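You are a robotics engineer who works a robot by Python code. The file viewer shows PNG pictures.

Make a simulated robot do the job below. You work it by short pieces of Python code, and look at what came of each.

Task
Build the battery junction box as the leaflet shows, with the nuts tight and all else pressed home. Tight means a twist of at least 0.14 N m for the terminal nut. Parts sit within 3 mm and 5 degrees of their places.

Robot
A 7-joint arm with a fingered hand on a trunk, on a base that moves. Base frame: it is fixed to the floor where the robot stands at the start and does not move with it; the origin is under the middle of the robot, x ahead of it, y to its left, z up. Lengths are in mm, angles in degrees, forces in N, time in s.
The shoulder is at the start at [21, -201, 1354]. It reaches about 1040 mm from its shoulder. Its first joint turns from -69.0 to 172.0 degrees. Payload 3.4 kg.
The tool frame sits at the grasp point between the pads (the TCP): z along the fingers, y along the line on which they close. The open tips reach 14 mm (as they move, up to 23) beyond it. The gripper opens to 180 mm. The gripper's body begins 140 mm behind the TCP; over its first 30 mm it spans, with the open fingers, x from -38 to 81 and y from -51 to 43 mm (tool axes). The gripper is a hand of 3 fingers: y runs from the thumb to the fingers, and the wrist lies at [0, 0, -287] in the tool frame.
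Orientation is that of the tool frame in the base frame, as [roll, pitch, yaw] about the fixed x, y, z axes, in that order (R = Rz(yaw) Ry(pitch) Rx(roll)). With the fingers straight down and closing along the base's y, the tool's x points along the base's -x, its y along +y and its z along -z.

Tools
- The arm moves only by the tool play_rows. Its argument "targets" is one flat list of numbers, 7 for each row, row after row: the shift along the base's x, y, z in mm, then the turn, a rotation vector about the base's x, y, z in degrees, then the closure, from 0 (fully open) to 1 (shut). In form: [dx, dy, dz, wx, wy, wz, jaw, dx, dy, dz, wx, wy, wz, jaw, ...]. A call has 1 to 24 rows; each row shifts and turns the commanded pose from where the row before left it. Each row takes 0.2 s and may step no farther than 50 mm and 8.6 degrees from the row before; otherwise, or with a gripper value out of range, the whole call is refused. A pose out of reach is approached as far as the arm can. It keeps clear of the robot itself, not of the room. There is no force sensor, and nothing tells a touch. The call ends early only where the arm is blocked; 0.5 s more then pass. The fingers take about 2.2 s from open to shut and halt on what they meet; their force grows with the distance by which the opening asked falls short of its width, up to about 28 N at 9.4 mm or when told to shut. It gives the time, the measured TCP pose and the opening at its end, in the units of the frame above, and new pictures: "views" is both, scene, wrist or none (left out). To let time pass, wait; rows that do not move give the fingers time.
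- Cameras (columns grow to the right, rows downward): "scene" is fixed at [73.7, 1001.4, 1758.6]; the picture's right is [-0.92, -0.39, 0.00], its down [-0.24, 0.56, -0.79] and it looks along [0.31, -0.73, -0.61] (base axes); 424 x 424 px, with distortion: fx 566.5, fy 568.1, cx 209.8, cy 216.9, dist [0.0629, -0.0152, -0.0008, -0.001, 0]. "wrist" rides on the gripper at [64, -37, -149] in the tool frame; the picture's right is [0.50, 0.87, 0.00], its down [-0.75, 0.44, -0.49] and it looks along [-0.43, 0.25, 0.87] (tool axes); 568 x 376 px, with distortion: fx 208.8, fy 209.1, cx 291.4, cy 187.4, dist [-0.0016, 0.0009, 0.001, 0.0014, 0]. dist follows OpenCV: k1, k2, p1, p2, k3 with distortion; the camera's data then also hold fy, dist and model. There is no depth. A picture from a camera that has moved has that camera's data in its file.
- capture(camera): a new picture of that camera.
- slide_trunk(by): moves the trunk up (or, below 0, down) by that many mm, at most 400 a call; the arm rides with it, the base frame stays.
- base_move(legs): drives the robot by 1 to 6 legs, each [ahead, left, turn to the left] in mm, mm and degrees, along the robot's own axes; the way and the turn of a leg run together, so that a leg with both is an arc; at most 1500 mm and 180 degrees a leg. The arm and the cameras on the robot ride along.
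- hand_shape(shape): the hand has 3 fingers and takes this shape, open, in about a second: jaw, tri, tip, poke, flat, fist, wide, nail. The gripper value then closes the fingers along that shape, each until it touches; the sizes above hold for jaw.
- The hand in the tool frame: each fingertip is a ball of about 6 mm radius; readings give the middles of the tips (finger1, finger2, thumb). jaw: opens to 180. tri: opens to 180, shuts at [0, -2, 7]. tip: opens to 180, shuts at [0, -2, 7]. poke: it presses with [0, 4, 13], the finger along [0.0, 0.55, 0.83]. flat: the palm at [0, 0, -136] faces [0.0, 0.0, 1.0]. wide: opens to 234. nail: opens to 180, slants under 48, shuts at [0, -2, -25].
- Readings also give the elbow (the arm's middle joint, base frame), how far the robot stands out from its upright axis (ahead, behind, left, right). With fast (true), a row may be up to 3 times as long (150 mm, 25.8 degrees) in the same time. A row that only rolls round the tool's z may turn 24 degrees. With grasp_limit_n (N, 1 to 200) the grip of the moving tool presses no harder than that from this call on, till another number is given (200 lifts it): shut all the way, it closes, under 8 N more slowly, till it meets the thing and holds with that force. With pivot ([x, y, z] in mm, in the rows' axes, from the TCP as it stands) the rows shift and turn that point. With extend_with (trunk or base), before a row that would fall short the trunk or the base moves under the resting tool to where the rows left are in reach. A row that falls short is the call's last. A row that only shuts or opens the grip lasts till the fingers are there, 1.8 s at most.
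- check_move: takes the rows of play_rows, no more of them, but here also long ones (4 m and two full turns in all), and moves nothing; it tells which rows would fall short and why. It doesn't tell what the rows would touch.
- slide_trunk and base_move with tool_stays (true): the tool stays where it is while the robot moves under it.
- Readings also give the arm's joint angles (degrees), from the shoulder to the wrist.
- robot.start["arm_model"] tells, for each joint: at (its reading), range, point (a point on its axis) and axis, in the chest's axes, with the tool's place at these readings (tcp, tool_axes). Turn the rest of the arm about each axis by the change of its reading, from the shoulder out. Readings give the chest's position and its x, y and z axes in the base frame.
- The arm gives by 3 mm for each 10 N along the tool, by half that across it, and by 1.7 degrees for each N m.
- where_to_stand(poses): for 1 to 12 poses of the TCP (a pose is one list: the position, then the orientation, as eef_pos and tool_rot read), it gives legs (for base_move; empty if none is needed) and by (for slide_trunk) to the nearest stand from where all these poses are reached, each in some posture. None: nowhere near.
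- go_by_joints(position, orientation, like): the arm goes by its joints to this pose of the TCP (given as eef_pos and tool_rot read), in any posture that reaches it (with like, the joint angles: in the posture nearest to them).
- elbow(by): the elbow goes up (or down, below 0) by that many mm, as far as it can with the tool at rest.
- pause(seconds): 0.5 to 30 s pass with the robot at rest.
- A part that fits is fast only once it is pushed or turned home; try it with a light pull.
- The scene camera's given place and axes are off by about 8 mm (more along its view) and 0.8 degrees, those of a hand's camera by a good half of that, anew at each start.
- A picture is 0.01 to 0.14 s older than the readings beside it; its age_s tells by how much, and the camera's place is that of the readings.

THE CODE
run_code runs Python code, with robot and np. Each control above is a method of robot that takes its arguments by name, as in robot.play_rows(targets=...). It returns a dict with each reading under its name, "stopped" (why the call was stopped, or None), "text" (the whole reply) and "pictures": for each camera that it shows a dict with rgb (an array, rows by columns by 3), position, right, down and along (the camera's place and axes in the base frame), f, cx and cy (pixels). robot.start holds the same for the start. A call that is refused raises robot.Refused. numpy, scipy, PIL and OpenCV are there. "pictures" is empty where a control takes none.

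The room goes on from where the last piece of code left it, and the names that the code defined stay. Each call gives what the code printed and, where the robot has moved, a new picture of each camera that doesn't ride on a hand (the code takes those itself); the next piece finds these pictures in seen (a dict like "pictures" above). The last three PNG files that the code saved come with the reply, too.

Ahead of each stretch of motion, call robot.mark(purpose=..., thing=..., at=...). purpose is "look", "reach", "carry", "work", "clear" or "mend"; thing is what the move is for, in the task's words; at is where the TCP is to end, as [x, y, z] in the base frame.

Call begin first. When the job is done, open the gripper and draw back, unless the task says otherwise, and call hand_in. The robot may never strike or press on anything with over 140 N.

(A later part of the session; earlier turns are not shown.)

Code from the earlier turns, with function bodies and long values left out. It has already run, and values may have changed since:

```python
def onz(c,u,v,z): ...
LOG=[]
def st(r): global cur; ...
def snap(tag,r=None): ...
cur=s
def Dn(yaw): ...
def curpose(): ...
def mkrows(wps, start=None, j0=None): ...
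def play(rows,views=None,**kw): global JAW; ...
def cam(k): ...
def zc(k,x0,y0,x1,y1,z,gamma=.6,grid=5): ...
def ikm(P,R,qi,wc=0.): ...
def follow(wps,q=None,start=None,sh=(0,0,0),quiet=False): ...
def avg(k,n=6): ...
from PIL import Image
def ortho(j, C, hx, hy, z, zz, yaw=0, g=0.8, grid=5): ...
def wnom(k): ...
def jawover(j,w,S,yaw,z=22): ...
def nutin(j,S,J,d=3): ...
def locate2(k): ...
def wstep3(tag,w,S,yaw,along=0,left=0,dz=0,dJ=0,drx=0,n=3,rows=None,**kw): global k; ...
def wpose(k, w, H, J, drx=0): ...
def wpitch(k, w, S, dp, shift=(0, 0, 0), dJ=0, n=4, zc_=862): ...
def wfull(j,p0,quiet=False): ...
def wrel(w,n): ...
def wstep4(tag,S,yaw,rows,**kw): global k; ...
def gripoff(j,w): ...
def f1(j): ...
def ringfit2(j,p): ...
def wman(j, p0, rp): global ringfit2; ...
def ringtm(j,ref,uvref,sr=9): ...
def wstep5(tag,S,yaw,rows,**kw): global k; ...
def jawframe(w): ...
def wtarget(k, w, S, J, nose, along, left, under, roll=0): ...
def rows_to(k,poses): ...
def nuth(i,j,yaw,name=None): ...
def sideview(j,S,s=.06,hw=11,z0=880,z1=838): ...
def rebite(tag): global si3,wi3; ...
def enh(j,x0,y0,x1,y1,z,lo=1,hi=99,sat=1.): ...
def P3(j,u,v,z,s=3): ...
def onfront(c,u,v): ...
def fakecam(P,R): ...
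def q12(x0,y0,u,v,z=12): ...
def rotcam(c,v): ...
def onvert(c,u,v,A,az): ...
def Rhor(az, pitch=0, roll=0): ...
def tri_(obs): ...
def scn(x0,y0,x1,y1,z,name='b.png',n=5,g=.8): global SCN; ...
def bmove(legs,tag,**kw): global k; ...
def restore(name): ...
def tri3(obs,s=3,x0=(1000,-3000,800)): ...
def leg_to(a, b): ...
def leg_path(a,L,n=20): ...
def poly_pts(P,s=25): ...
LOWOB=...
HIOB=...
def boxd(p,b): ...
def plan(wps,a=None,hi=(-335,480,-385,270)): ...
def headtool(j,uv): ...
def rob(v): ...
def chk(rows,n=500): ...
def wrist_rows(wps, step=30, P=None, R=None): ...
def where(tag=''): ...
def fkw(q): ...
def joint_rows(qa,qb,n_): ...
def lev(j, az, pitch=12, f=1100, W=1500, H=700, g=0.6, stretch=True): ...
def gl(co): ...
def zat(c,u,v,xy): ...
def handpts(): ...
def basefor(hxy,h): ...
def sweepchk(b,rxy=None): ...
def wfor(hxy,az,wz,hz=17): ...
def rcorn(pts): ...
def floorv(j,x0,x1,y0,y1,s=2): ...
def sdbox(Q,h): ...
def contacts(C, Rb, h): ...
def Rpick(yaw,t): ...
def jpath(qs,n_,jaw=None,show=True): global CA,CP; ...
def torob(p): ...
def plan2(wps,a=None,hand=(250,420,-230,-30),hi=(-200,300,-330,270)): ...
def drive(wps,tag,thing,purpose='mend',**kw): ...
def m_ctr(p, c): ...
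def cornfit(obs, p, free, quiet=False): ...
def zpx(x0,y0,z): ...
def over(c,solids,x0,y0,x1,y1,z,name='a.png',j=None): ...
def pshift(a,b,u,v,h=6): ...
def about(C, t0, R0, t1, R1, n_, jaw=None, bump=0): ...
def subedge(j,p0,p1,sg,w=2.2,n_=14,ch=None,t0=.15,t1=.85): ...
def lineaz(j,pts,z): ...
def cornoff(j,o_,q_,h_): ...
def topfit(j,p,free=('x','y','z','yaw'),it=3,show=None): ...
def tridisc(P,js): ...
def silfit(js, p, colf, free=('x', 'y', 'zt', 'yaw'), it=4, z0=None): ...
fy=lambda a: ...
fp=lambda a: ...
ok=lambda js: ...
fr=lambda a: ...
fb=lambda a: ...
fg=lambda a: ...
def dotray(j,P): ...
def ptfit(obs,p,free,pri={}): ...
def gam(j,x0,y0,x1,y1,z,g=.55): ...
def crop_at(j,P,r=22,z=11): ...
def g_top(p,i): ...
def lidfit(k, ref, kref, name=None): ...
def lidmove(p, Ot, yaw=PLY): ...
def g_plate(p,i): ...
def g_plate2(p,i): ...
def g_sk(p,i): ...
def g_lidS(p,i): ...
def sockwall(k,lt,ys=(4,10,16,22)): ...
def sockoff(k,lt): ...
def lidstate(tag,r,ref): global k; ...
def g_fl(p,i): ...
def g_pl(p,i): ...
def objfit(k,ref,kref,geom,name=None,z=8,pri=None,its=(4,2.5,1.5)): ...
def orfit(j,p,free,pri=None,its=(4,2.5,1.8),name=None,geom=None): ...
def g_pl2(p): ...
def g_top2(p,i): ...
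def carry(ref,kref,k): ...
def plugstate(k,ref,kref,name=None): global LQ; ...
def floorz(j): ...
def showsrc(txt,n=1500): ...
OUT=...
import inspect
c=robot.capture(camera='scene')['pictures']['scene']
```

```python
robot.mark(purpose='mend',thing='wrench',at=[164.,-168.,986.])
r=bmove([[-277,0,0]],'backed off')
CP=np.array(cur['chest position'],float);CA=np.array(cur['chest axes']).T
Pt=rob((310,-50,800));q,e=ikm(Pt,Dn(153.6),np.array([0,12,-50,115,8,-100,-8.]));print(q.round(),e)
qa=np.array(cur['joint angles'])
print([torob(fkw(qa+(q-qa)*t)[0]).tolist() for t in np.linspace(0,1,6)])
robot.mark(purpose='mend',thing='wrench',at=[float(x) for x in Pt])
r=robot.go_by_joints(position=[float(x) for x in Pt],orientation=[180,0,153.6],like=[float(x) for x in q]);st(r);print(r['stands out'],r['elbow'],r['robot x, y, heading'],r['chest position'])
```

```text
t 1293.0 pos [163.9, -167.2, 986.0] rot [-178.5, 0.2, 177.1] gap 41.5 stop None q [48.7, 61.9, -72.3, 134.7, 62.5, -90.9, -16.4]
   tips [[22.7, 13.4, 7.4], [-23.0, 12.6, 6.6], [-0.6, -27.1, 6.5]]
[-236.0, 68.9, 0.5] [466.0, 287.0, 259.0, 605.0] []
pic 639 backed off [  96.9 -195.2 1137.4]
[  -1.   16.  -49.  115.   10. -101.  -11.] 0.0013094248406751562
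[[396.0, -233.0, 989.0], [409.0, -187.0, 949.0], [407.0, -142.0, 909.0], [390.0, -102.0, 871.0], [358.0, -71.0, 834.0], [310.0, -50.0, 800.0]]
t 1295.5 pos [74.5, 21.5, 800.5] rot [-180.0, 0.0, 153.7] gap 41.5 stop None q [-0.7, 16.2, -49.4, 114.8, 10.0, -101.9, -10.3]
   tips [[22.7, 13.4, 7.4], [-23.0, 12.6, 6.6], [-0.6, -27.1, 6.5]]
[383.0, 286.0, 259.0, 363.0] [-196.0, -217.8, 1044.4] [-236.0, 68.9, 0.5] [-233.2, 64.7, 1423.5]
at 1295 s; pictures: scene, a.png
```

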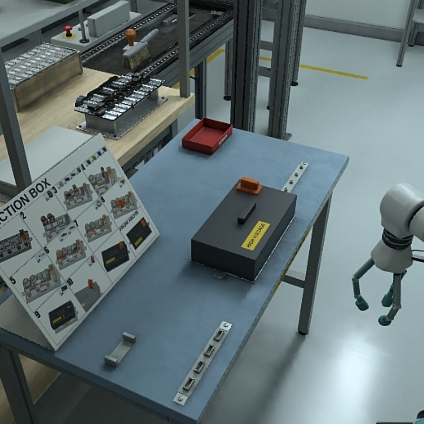

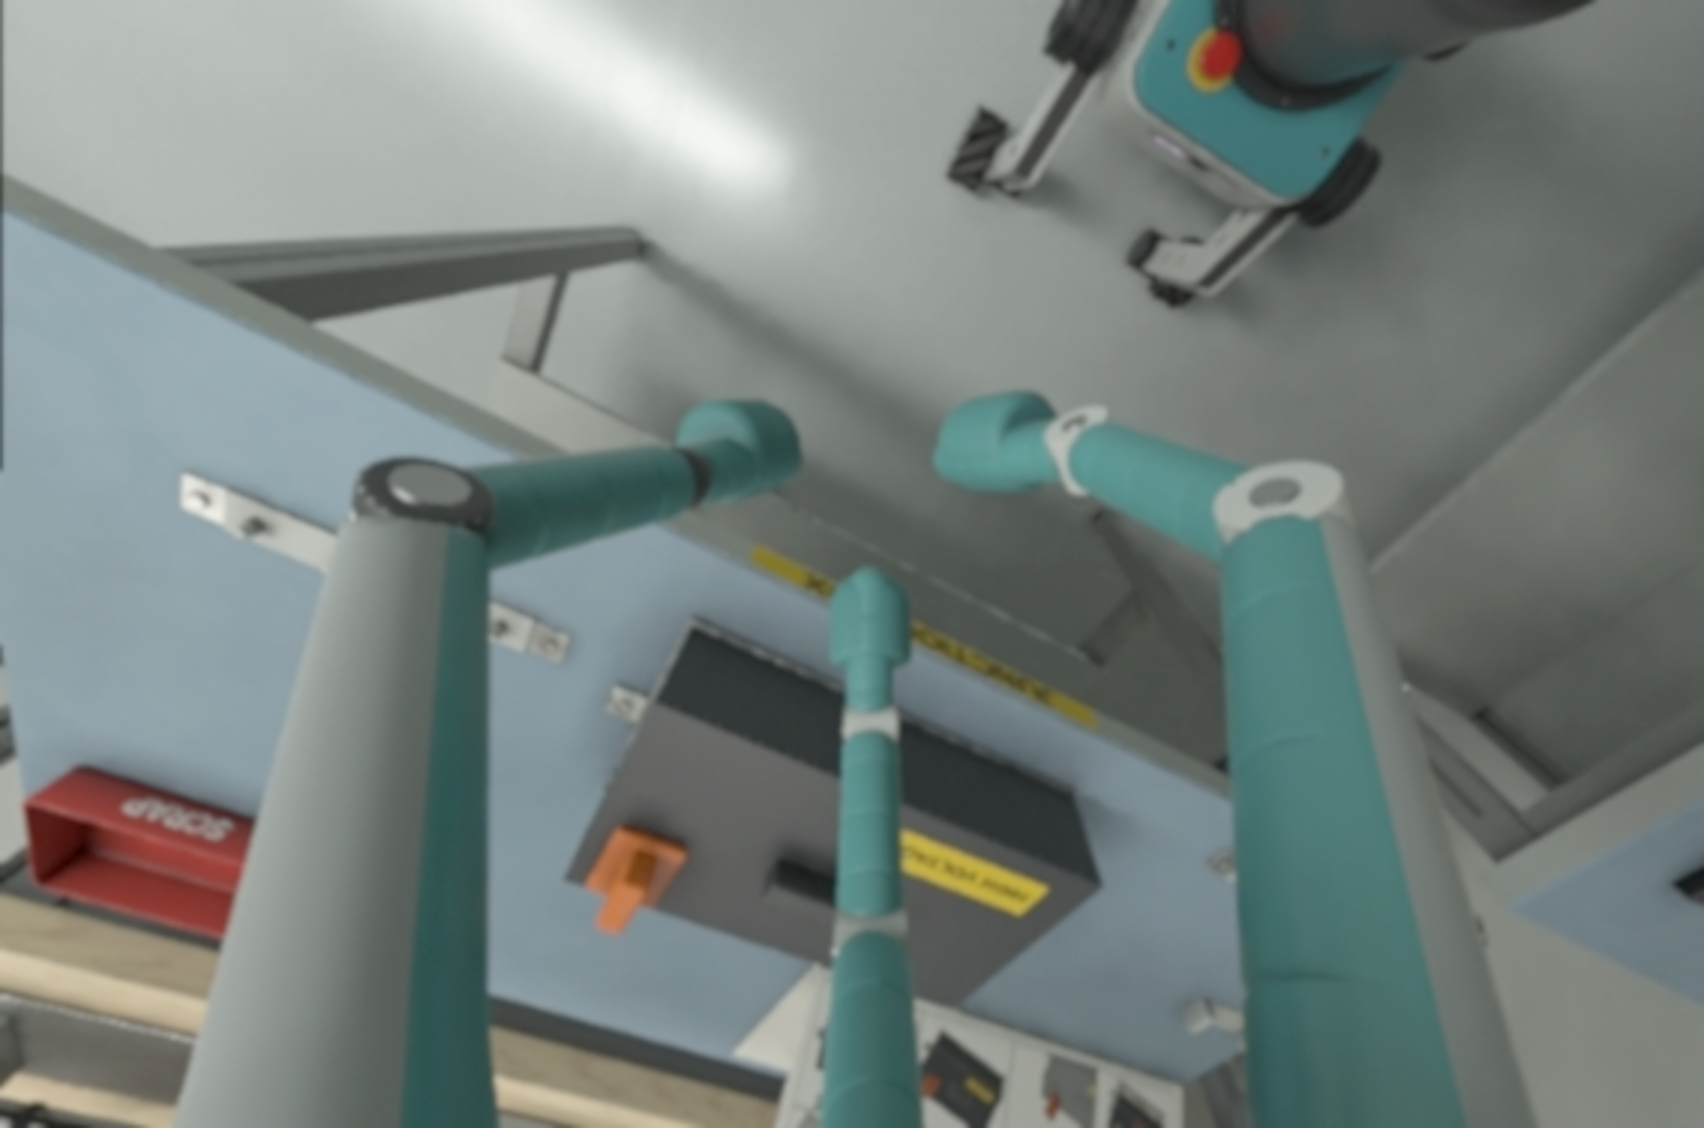

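```python
HB=(220,400,-150,50)
r=drive([(-260,-400,-95),(-230,-1200,-88),(100,-2150,-60)],'aisle out','wrench',hand=HB) if False else None
_=plan2([(-260,-400,-95)],hand=HB)
r=drive([(-260,-400,-95),(-230,-1200,-88),(100,-2150,-60)],'aisle out','wrench',hand=HB)
```

```text
[ 369. -378.  -96.] -> [-260. -400.  -95.] [('hand:work', 70), ('work', 107), ('side', 342), ('hand:side', 395)]
[ 369. -378.  -96.] -> [-260. -400.  -95.] [('hand:work', 70), ('work', 107), ('side', 342), ('hand:side', 395)]
[799.  51.   7.] -> [ -230. -1200.   -88.] [('work', 313), ('hand:work', 510), ('side', 697), ('^post2', 754)]
[1014.   56.   28.] -> [  100. -2150.   -60.] [('^post', 276), ('post', 348), ('work', 436), ('hand:post', 467)]
t 1308.5 pos [136.0, -2434.2, 799.7] rot [-179.9, -0.1, 91.0] gap 41.5 stop None q [-0.7, 16.2, -49.4, 114.8, 9.9, -101.9, -10.3]
   tips [[22.7, 13.4, 7.4], [-23.0, 12.6, 6.6], [-0.6, -27.1, 6.5]]
[34.0, -2135.9, -61.9] [383.0, 281.0, 253.0, 363.0] []
pic 640 aisle out [   98.6 -2369.8   950. ]
at 1308 s; pictures: scene, a.png
```

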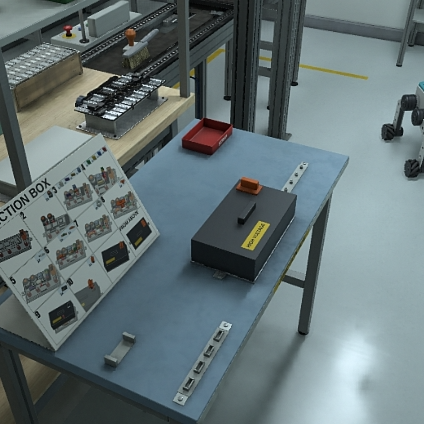

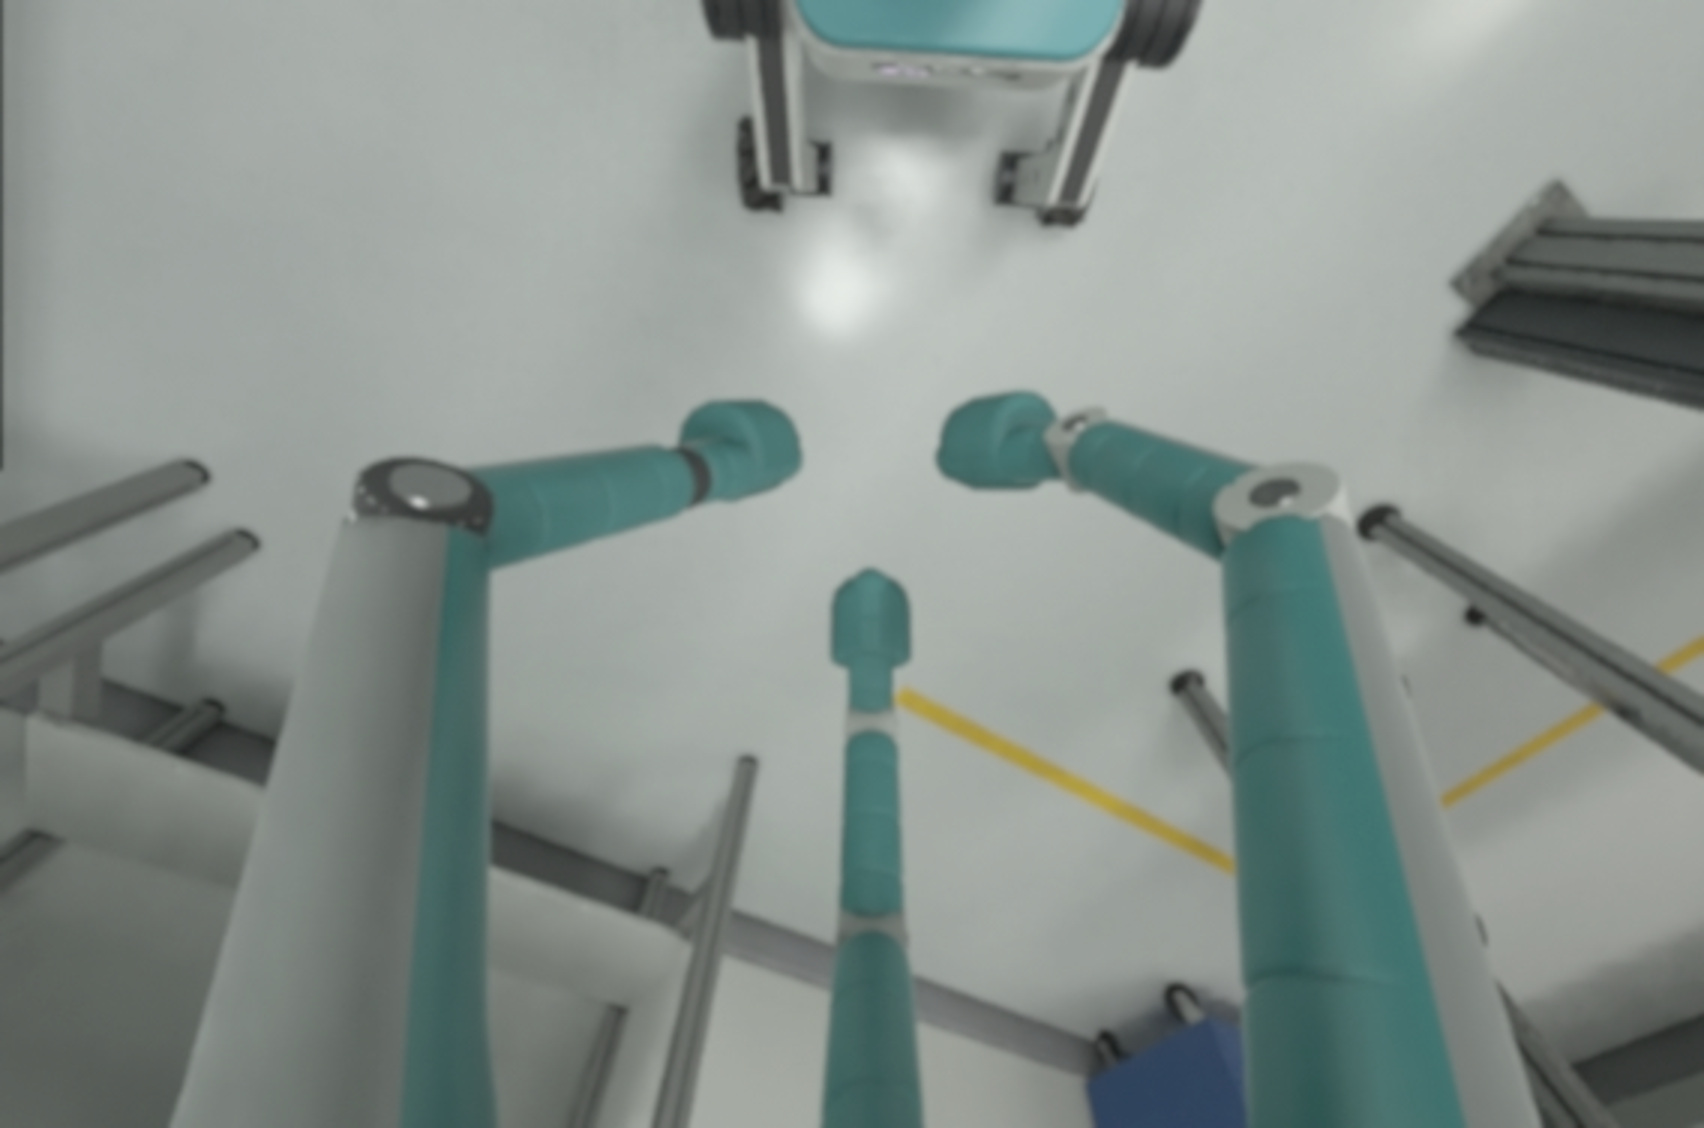

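```python
r=drive([(480,-2760,-55),(805,-3165,-43)],'conveyor end out','wrench',hand=HB)
```

```text
[766.  54.   7.] -> [  480. -2760.   -55.] [('hand:table', 195), ('conv', 202), ('table', 202), ('^post', 247)]
[520. -20.  12.] -> [  805. -3165.   -43.] [('conv', 102), ('table', 132), ('hand:table', 195), ('^post', 250)]
t 1315.6 pos [1001.1, -3412.3, 799.3] rot [-179.8, -0.1, 110.2] gap 41.5 stop None q [-0.7, 16.2, -49.4, 114.8, 9.9, -101.9, -10.3]
   tips [[22.7, 13.4, 7.4], [-23.0, 12.6, 6.6], [-0.6, -27.1, 6.5]]
[807.3, -3164.5, -42.6] [383.0, 276.0, 261.0, 363.0] []
pic 641 conveyor end out [  944.  -3365.3   950.7]
at 1316 s; pictures: scene, a.png
```

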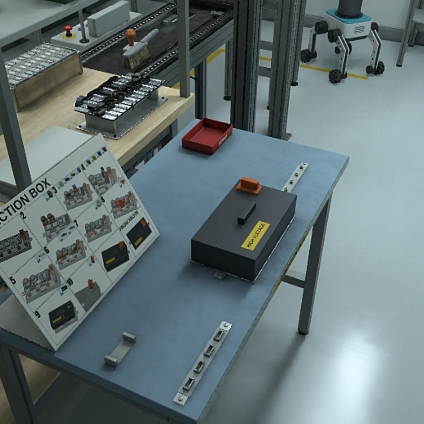

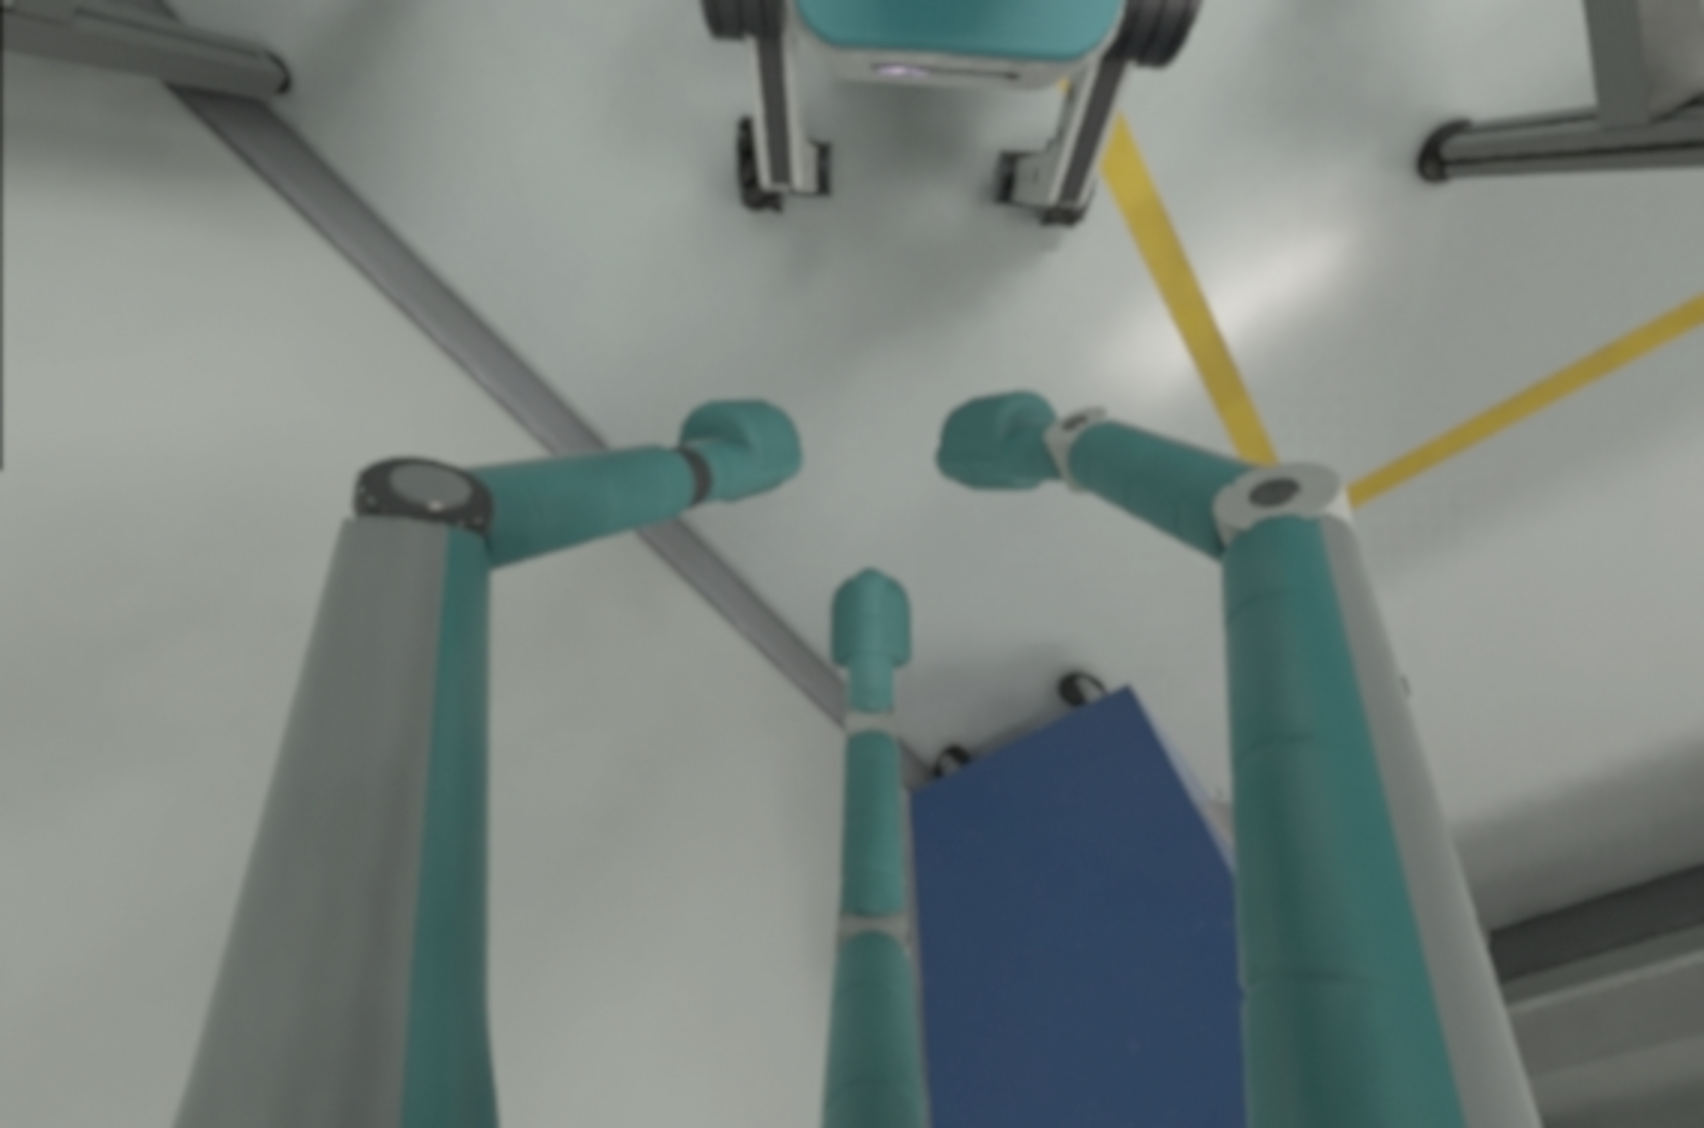

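```python
r=drive([(1130,-3295,-4),(1508,-3200,29)],'in gap out','wrench',hand=HB)
```

```text
[355.   8.  39.] -> [ 1130. -3295.    -4.] [('table', 101), ('conv', 104), ('hand:cart', 177), ('^wall', 229)]
[395.  11.  33.] -> [ 1508. -3200.    29.] [('conv', 51), ('cart', 106), ('hand:cart', 111), ('^red box', 119)]
t 1320.2 pos [1799.4, -3080.6, 799.6] rot [-179.9, -0.1, -176.7] gap 41.5 stop None q [-0.7, 16.2, -49.4, 114.8, 9.9, -101.9, -10.3]
   tips [[22.7, 13.4, 7.4], [-23.0, 12.6, 6.6], [-0.6, -27.1, 6.5]]
[1509.3, -3191.5, 30.4] [383.0, 288.0, 252.0, 363.0] []
pic 642 in gap out [ 1736.2 -3120.5   949.2]
at 1320 s; pictures: scene, a.png
```

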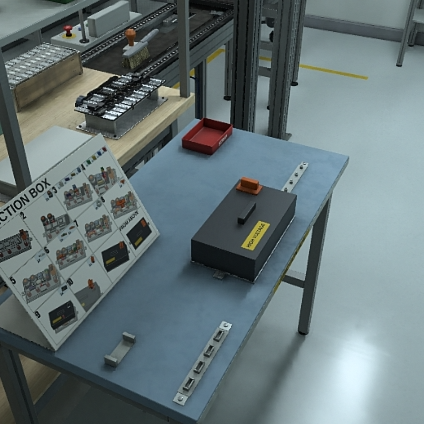

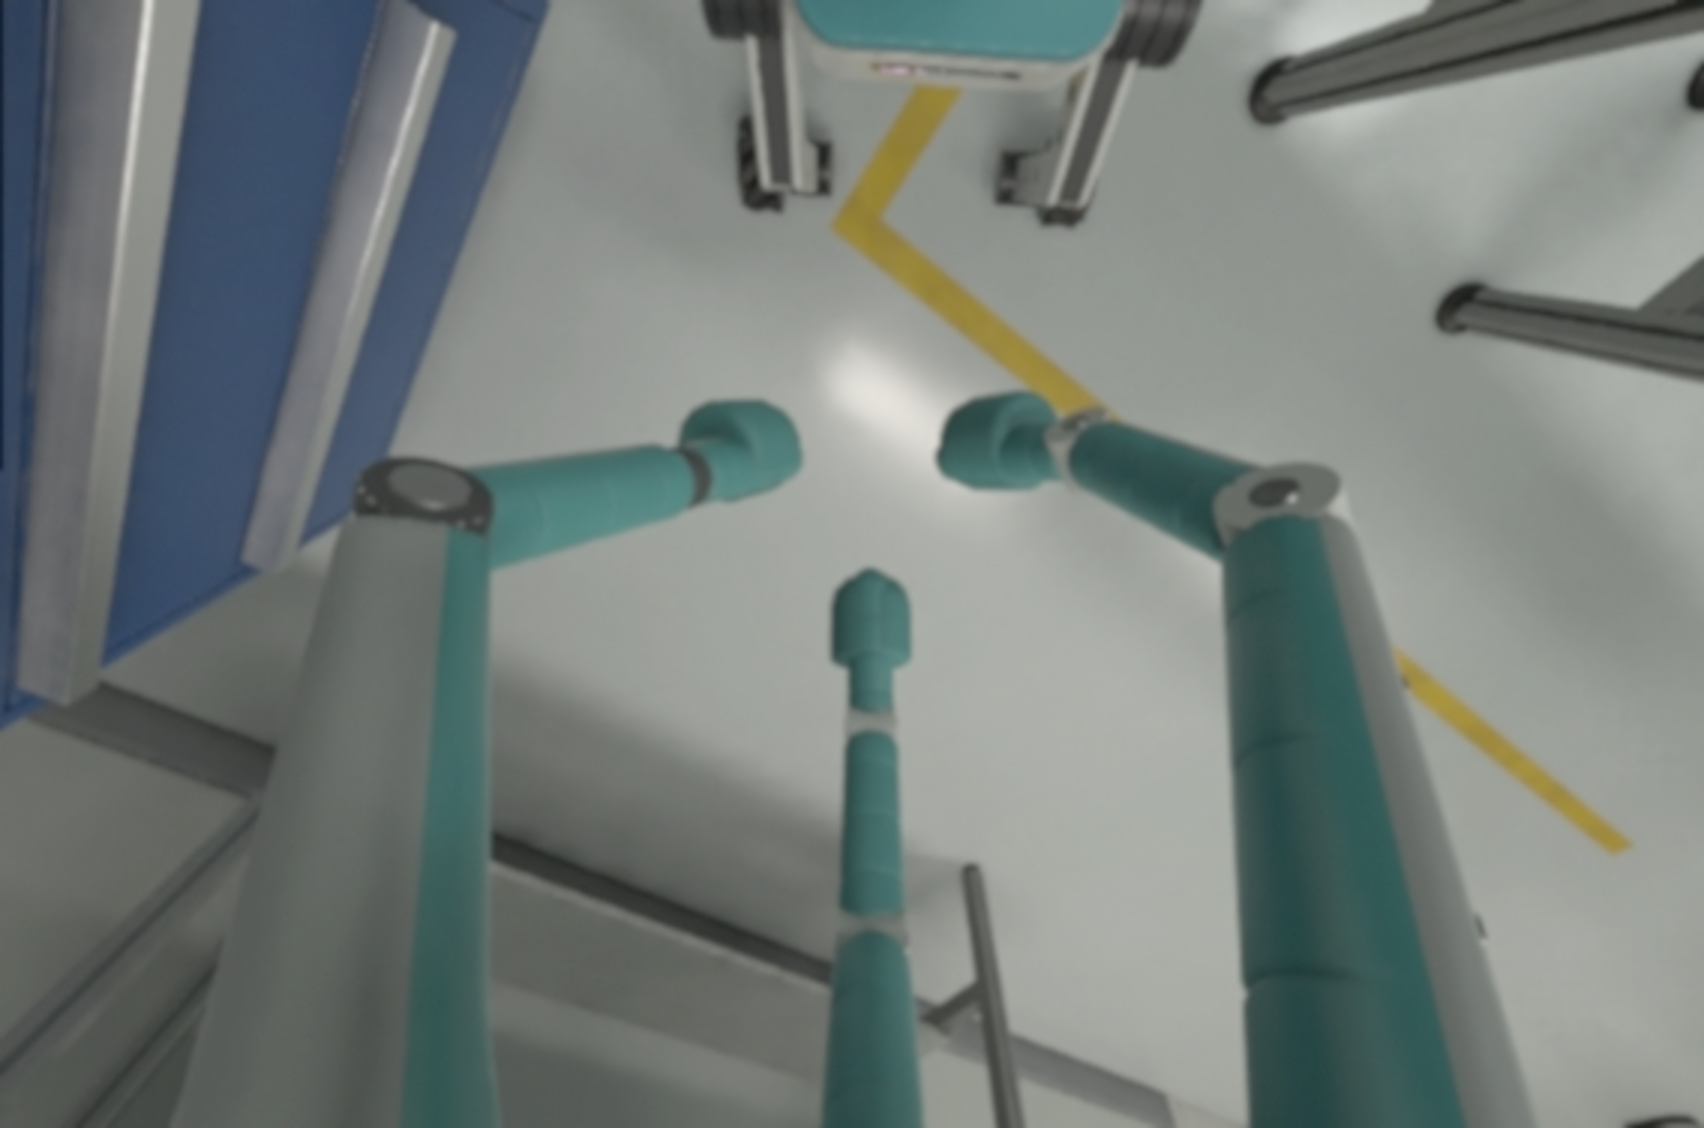

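```python
r=drive([(1950,-2915,48),(2200,-2350,82),(2230,-1600,88),(2250,-500,90)],'behind bench out','wrench',hand=HB)
```

```text
[518. -65.  18.] -> [ 1950. -2915.    48.] [('conv', 43), ('cart', 85), ('^red box', 142), ('hand:cart', 245)]
[627.  12.  34.] -> [ 2200. -2350.    82.] [('cart', 180), ('conv', 189), ('far table', 264), ('hand:far table', 287)]
[750.  35.   6.] -> [ 2230. -1600.    88.] [('far table', 270), ('hand:far table', 330), ('conv', 517), ('hand:conv', 689)]
[1100.   -1.    2.] -> [2250. -500.   90.] [('far table', 349), ('bench', 461), ('conv', 512), ('hand:bench', 614)]
t 1335.3 pos [2241.6, -160.8, 800.1] rot [-179.9, 0.1, -115.5] gap 41.5 stop None q [-0.7, 16.2, -49.5, 114.8, 9.9, -101.9, -10.2]
   tips [[22.7, 13.4, 7.4], [-23.0, 12.6, 6.6], [-0.6, -27.1, 6.5]]
[2198.5, -471.9, 91.6] [383.0, 288.0, 254.0, 363.0] []
pic 643 behind bench out [2246.7 -233.6  949.1]
at 1335 s; pictures: scene, a.png
```

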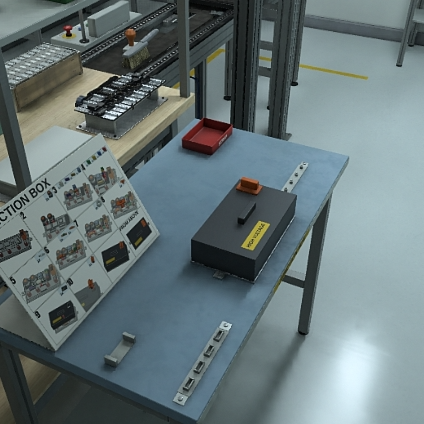

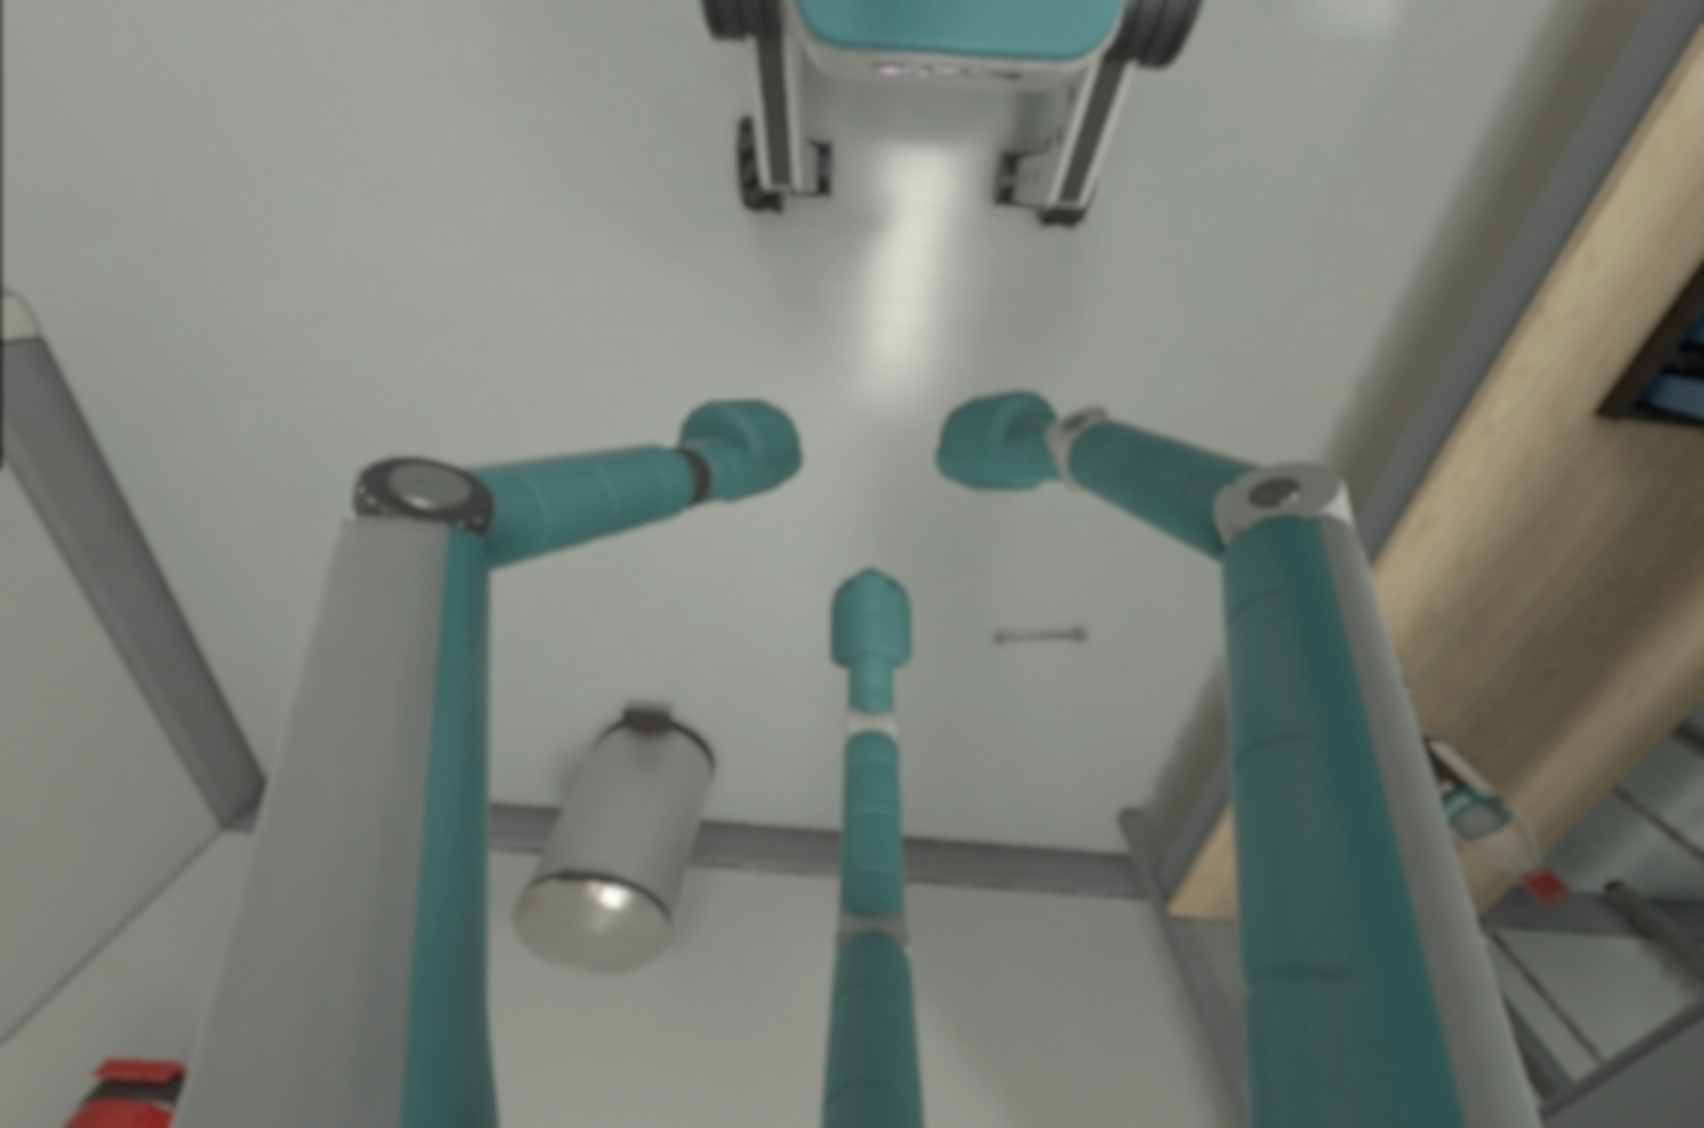

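```python
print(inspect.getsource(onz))
c=cam(643)
print(onz(c,(1081/3,633/3),3) if True else 0, onz(c,(999/3,637/3),3))
for i in list(range(497,506))+list(range(519,524))+[531,532,533,534,535,536]: print(i,LOG[i]['tag'],LOG[i]['eef'],LOG[i]['rot'])
print(robot.where_to_stand(poses=[[1869.6,439.3,-18,180,0,308.1],[1869.6,439.3,60,180,0,308.1]])['text'])
```

```text
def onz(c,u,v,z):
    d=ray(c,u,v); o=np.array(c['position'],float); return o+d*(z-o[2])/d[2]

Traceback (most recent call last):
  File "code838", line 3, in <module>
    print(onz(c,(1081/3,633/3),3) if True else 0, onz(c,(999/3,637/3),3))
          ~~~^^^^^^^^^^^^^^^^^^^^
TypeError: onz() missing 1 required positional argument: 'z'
at 1335 s; pictures: none, as the robot has not moved
```

```python
c=cam(643)
print(onz(c,1081/3-.5,633/3-.5,3), onz(c,999/3-.5,637/3-.5,3))
for i in list(range(497,506))+list(range(519,524))+[531,532,533,534,535,536]: print(i,LOG[i]['tag'],LOG[i]['eef'],LOG[i]['rot'])
print(robot.where_to_stand(poses=[[1869.6,439.3,-18,180,0,308.1],[1869.6,439.3,60,180,0,308.1]])['text'])
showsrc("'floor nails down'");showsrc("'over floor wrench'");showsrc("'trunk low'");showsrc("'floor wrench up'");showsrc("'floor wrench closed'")
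```

```text
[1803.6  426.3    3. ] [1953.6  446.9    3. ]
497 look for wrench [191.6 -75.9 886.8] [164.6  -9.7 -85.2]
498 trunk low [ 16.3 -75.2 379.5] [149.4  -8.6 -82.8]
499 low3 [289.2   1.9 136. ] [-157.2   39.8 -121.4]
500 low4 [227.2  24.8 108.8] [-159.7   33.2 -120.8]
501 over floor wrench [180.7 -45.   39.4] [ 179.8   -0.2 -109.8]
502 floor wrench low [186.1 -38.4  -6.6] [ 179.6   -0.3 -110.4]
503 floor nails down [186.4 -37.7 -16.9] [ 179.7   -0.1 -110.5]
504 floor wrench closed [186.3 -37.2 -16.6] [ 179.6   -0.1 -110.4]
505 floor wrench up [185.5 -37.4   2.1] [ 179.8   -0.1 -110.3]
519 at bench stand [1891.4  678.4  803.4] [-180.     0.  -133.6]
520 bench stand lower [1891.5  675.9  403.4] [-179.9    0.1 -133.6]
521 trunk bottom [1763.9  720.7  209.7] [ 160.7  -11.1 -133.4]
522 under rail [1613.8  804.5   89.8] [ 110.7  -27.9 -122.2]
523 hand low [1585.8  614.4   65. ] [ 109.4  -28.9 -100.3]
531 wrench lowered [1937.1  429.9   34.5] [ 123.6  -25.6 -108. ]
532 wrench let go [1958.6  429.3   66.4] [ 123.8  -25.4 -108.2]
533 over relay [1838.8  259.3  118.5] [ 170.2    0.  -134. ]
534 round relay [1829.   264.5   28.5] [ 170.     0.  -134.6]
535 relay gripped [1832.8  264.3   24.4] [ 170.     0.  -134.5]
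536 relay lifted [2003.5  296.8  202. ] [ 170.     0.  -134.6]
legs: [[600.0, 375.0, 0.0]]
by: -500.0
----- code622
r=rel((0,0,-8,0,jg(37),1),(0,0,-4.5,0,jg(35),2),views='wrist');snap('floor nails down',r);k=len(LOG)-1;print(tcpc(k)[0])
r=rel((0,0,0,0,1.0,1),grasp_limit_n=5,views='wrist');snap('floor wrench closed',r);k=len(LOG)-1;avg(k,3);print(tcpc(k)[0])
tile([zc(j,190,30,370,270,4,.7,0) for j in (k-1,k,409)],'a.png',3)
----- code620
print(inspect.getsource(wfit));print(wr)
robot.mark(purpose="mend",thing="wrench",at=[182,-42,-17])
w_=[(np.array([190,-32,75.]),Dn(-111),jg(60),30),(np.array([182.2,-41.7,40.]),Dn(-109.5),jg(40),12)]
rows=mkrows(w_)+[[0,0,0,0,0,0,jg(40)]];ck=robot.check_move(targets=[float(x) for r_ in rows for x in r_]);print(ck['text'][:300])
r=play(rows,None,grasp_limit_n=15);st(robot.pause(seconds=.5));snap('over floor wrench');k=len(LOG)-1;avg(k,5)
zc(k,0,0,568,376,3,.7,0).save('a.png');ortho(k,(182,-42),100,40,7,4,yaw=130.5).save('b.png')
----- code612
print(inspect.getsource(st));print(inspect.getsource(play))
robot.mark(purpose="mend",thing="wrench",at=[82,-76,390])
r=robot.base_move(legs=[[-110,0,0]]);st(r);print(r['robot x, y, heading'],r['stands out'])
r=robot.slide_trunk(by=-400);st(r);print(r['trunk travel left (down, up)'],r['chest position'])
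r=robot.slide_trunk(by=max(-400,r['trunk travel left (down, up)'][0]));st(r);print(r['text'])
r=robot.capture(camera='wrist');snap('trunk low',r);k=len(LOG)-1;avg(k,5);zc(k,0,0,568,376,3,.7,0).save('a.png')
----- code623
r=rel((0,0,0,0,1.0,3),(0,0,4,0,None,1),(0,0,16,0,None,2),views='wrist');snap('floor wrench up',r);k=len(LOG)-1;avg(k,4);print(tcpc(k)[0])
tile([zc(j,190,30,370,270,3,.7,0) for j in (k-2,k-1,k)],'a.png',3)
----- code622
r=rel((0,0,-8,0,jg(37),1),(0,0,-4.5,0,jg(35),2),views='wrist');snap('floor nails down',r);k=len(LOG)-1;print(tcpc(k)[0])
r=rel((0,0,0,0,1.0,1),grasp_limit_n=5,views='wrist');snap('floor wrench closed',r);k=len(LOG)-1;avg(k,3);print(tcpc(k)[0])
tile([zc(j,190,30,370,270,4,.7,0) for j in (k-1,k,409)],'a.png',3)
at 1335 s; pictures: scene
```

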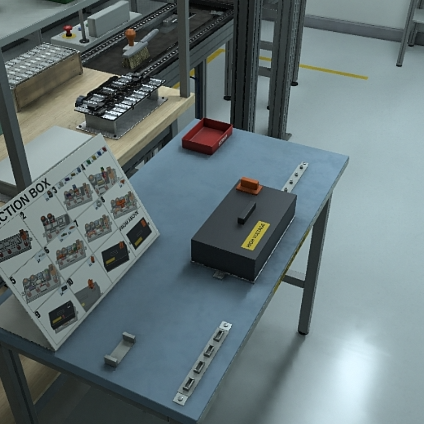

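```python
r=drive([(2165,125,154)],'at wrench stand','wrench',hand=HB)
WC=np.array([1870.,437.5]);print(torob(np.r_[WC,0]))
robot.mark(purpose='mend',thing='wrench',at=[1870.,437.,-17.])
r=robot.slide_trunk(by=-400);st(r);print(r['trunk travel left (down, up)'],r['chest position'],r['chest axes'],r['stands out'])
snap('wrench stand lower');k=len(LOG)-1;avg(k,3);zc(k,0,0,568,376,3,.7,0).save('a.png')
```

```text
[ 546. -310.   62.] -> [2165.  125.  154.] [('hand:bench', 173), ('bench', 251), ('^wall2', 477), ('bin', 487)]
t 1338.6 pos [1916.6, 302.4, 800.6] rot [-179.9, -0.1, -53.7] gap 41.5 stop None q [-0.6, 15.9, -49.7, 114.6, 9.7, -102.1, -10.1]
   tips [[22.7, 13.4, 7.4], [-23.0, 12.6, 6.6], [-0.6, -27.1, 6.5]]
[2170.6, 121.5, 153.4] [384.0, 281.0, 261.0, 364.0] []
pic 644 at wrench stand [1984.1  273.   948.7]
[ 410. -148.    0.]
t 1344.0 pos [1916.5, 301.4, 401.2] rot [-179.9, -0.1, -53.8] gap 41.5 stop None q [5.2, 18.2, -52.2, 123.7, 0.6, -101.8, -8.4]
   tips [[22.7, 13.4, 7.4], [-23.0, 12.6, 6.6], [-0.6, -27.1, 6.5]]
[-129.0, 413.0] [2087.8, 162.5, 1024.3] [[-0.8496, 0.4263, -0.3106], [-0.4493, -0.8934, 0.0028], [-0.2763, 0.1419, 0.9505]] [383.0, 280.0, 261.0, 376.0]
pic 645 wrench stand lower [1983.8  271.8  551.4]
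at 1344 s; pictures: scene, a.png
```

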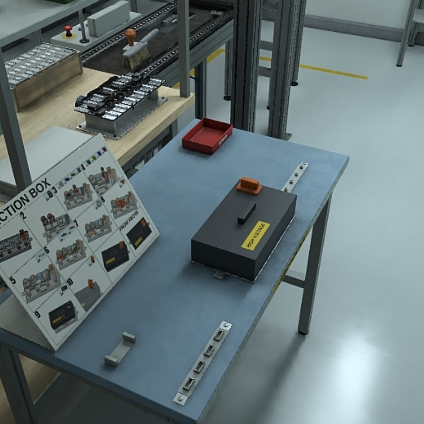

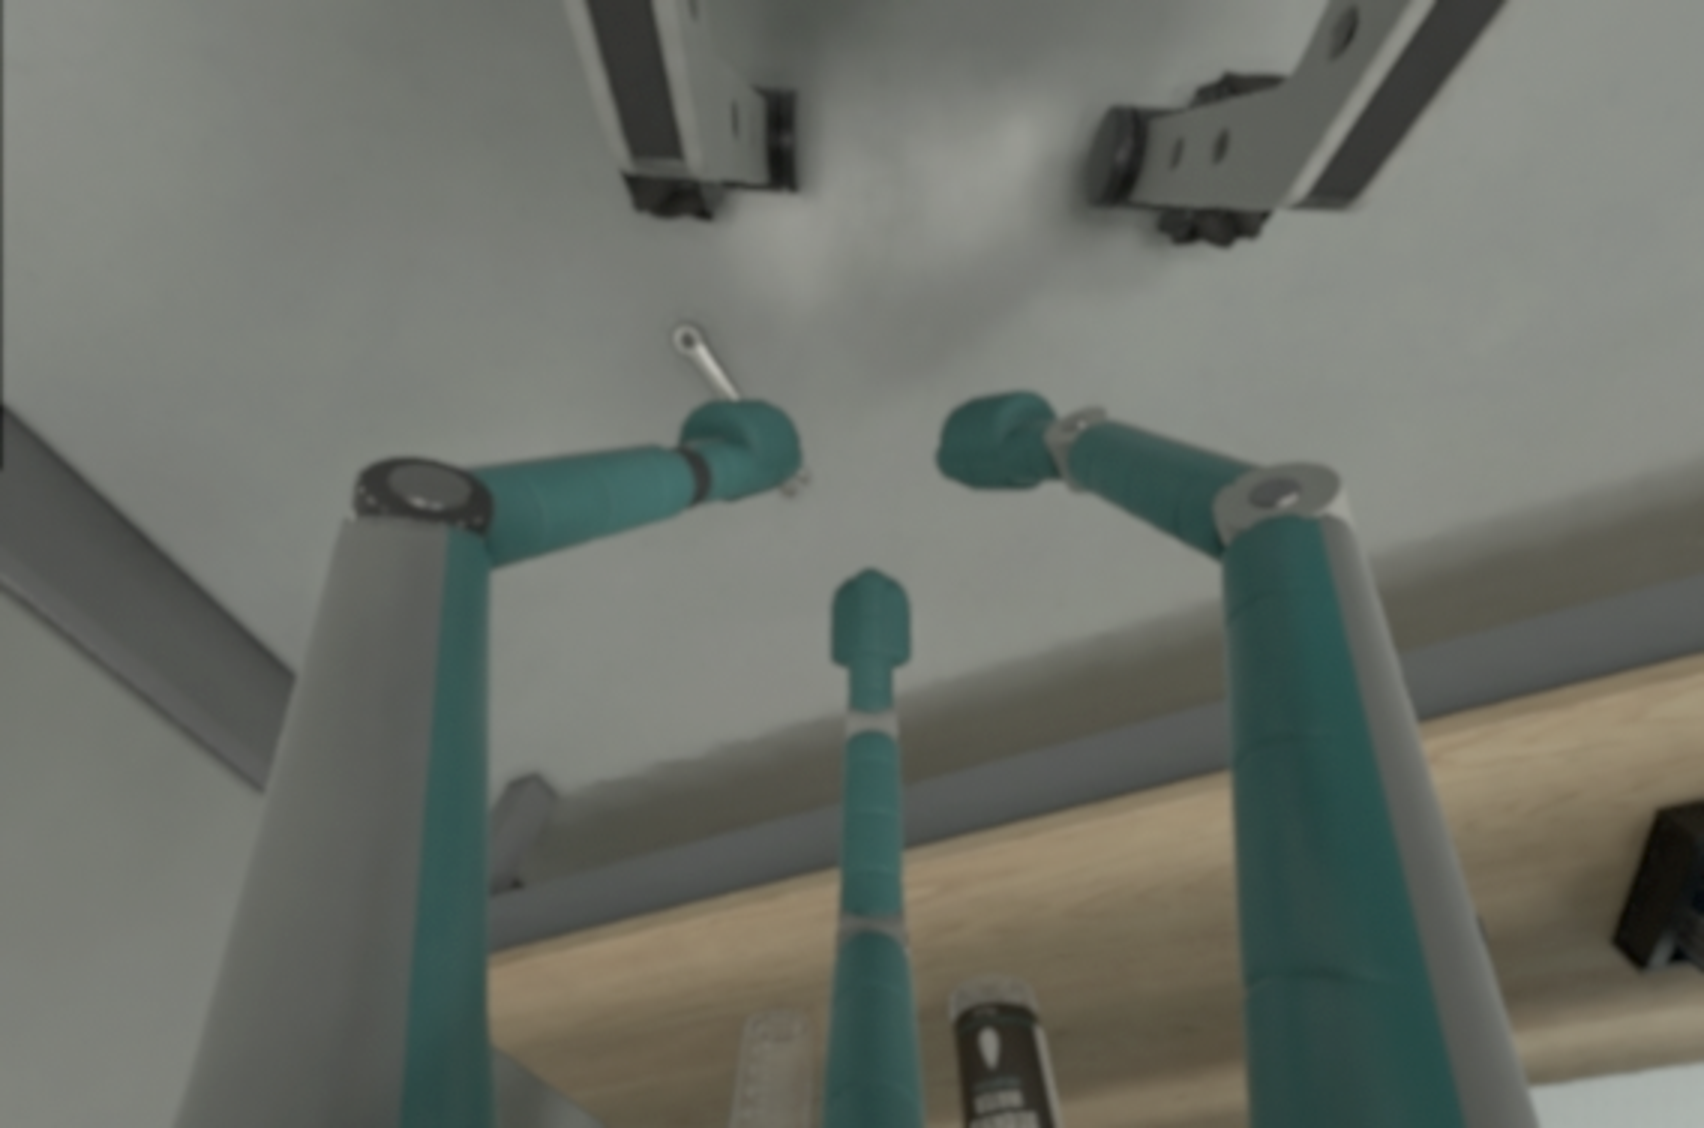

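```python
rows=mkrows([(np.array([1868,428,270.]),Dn(308.1),None,45)])
if chk(rows):
    r=play(rows)
    r=robot.hand_shape(shape='nail');JAW=0;st(r)
    r=robot.slide_trunk(by=-125);st(r);print(r['trunk travel left (down, up)'],r['chest position'],r['stands out'],r['elbow'])
    snap('over wrench behind bench');k=len(LOG)-1;avg(k,4);zc(k,0,0,568,376,3,.7,0).save('a.png');ortho(k,(1870,437.5),110,40,7,4,yaw=189.1).save('b.png')
```

```text
5 every row is in reach
fingertips at the last pose, as now bent (base frame): [[1873.0, 402.0, 262.0], [1844.0, 439.0, 262.0], [1890.0, 445.0, 262.0]]
t 1345.6 pos [1870.6, 428.1, 270.9] rot [180.0, 0.1, -52.0] gap 41.5 stop None q [14.2, 23.0, -44.7, 98.4, 13.2, -79.4, -19.6]
   tips [[22.7, 13.4, 7.4], [-23.0, 12.6, 6.6], [-0.6, -27.1, 6.5]]
t 1346.5 pos [1870.4, 428.0, 268.8] rot [180.0, 0.0, -52.0] gap 179.7 stop None q [14.2, 23.0, -44.7, 98.3, 13.2, -79.3, -19.6]
   tips [[82.6, 48.2, 7.7], [-82.4, 48.3, 7.5], [0.5, -96.2, 7.0]]
t 1348.5 pos [1867.1, 427.7, 144.6] rot [180.0, 0.2, -52.0] gap 179.8 stop None q [19.6, 24.2, -43.2, 105.6, 6.9, -79.0, -18.3]
   tips [[82.7, 48.0, 6.5], [-82.4, 48.3, 7.5], [-0.4, -97.4, 6.5]]
[-4.0, 538.0] [2022.1, 195.2, 899.2] [557.0, 280.0, 261.0, 420.0] [2214.4, 470.8, 534.8]
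pic 646 over wrench behind bench [1936.7  399.7  294.6]
at 1349 s; pictures: scene, a.png, b.png
```

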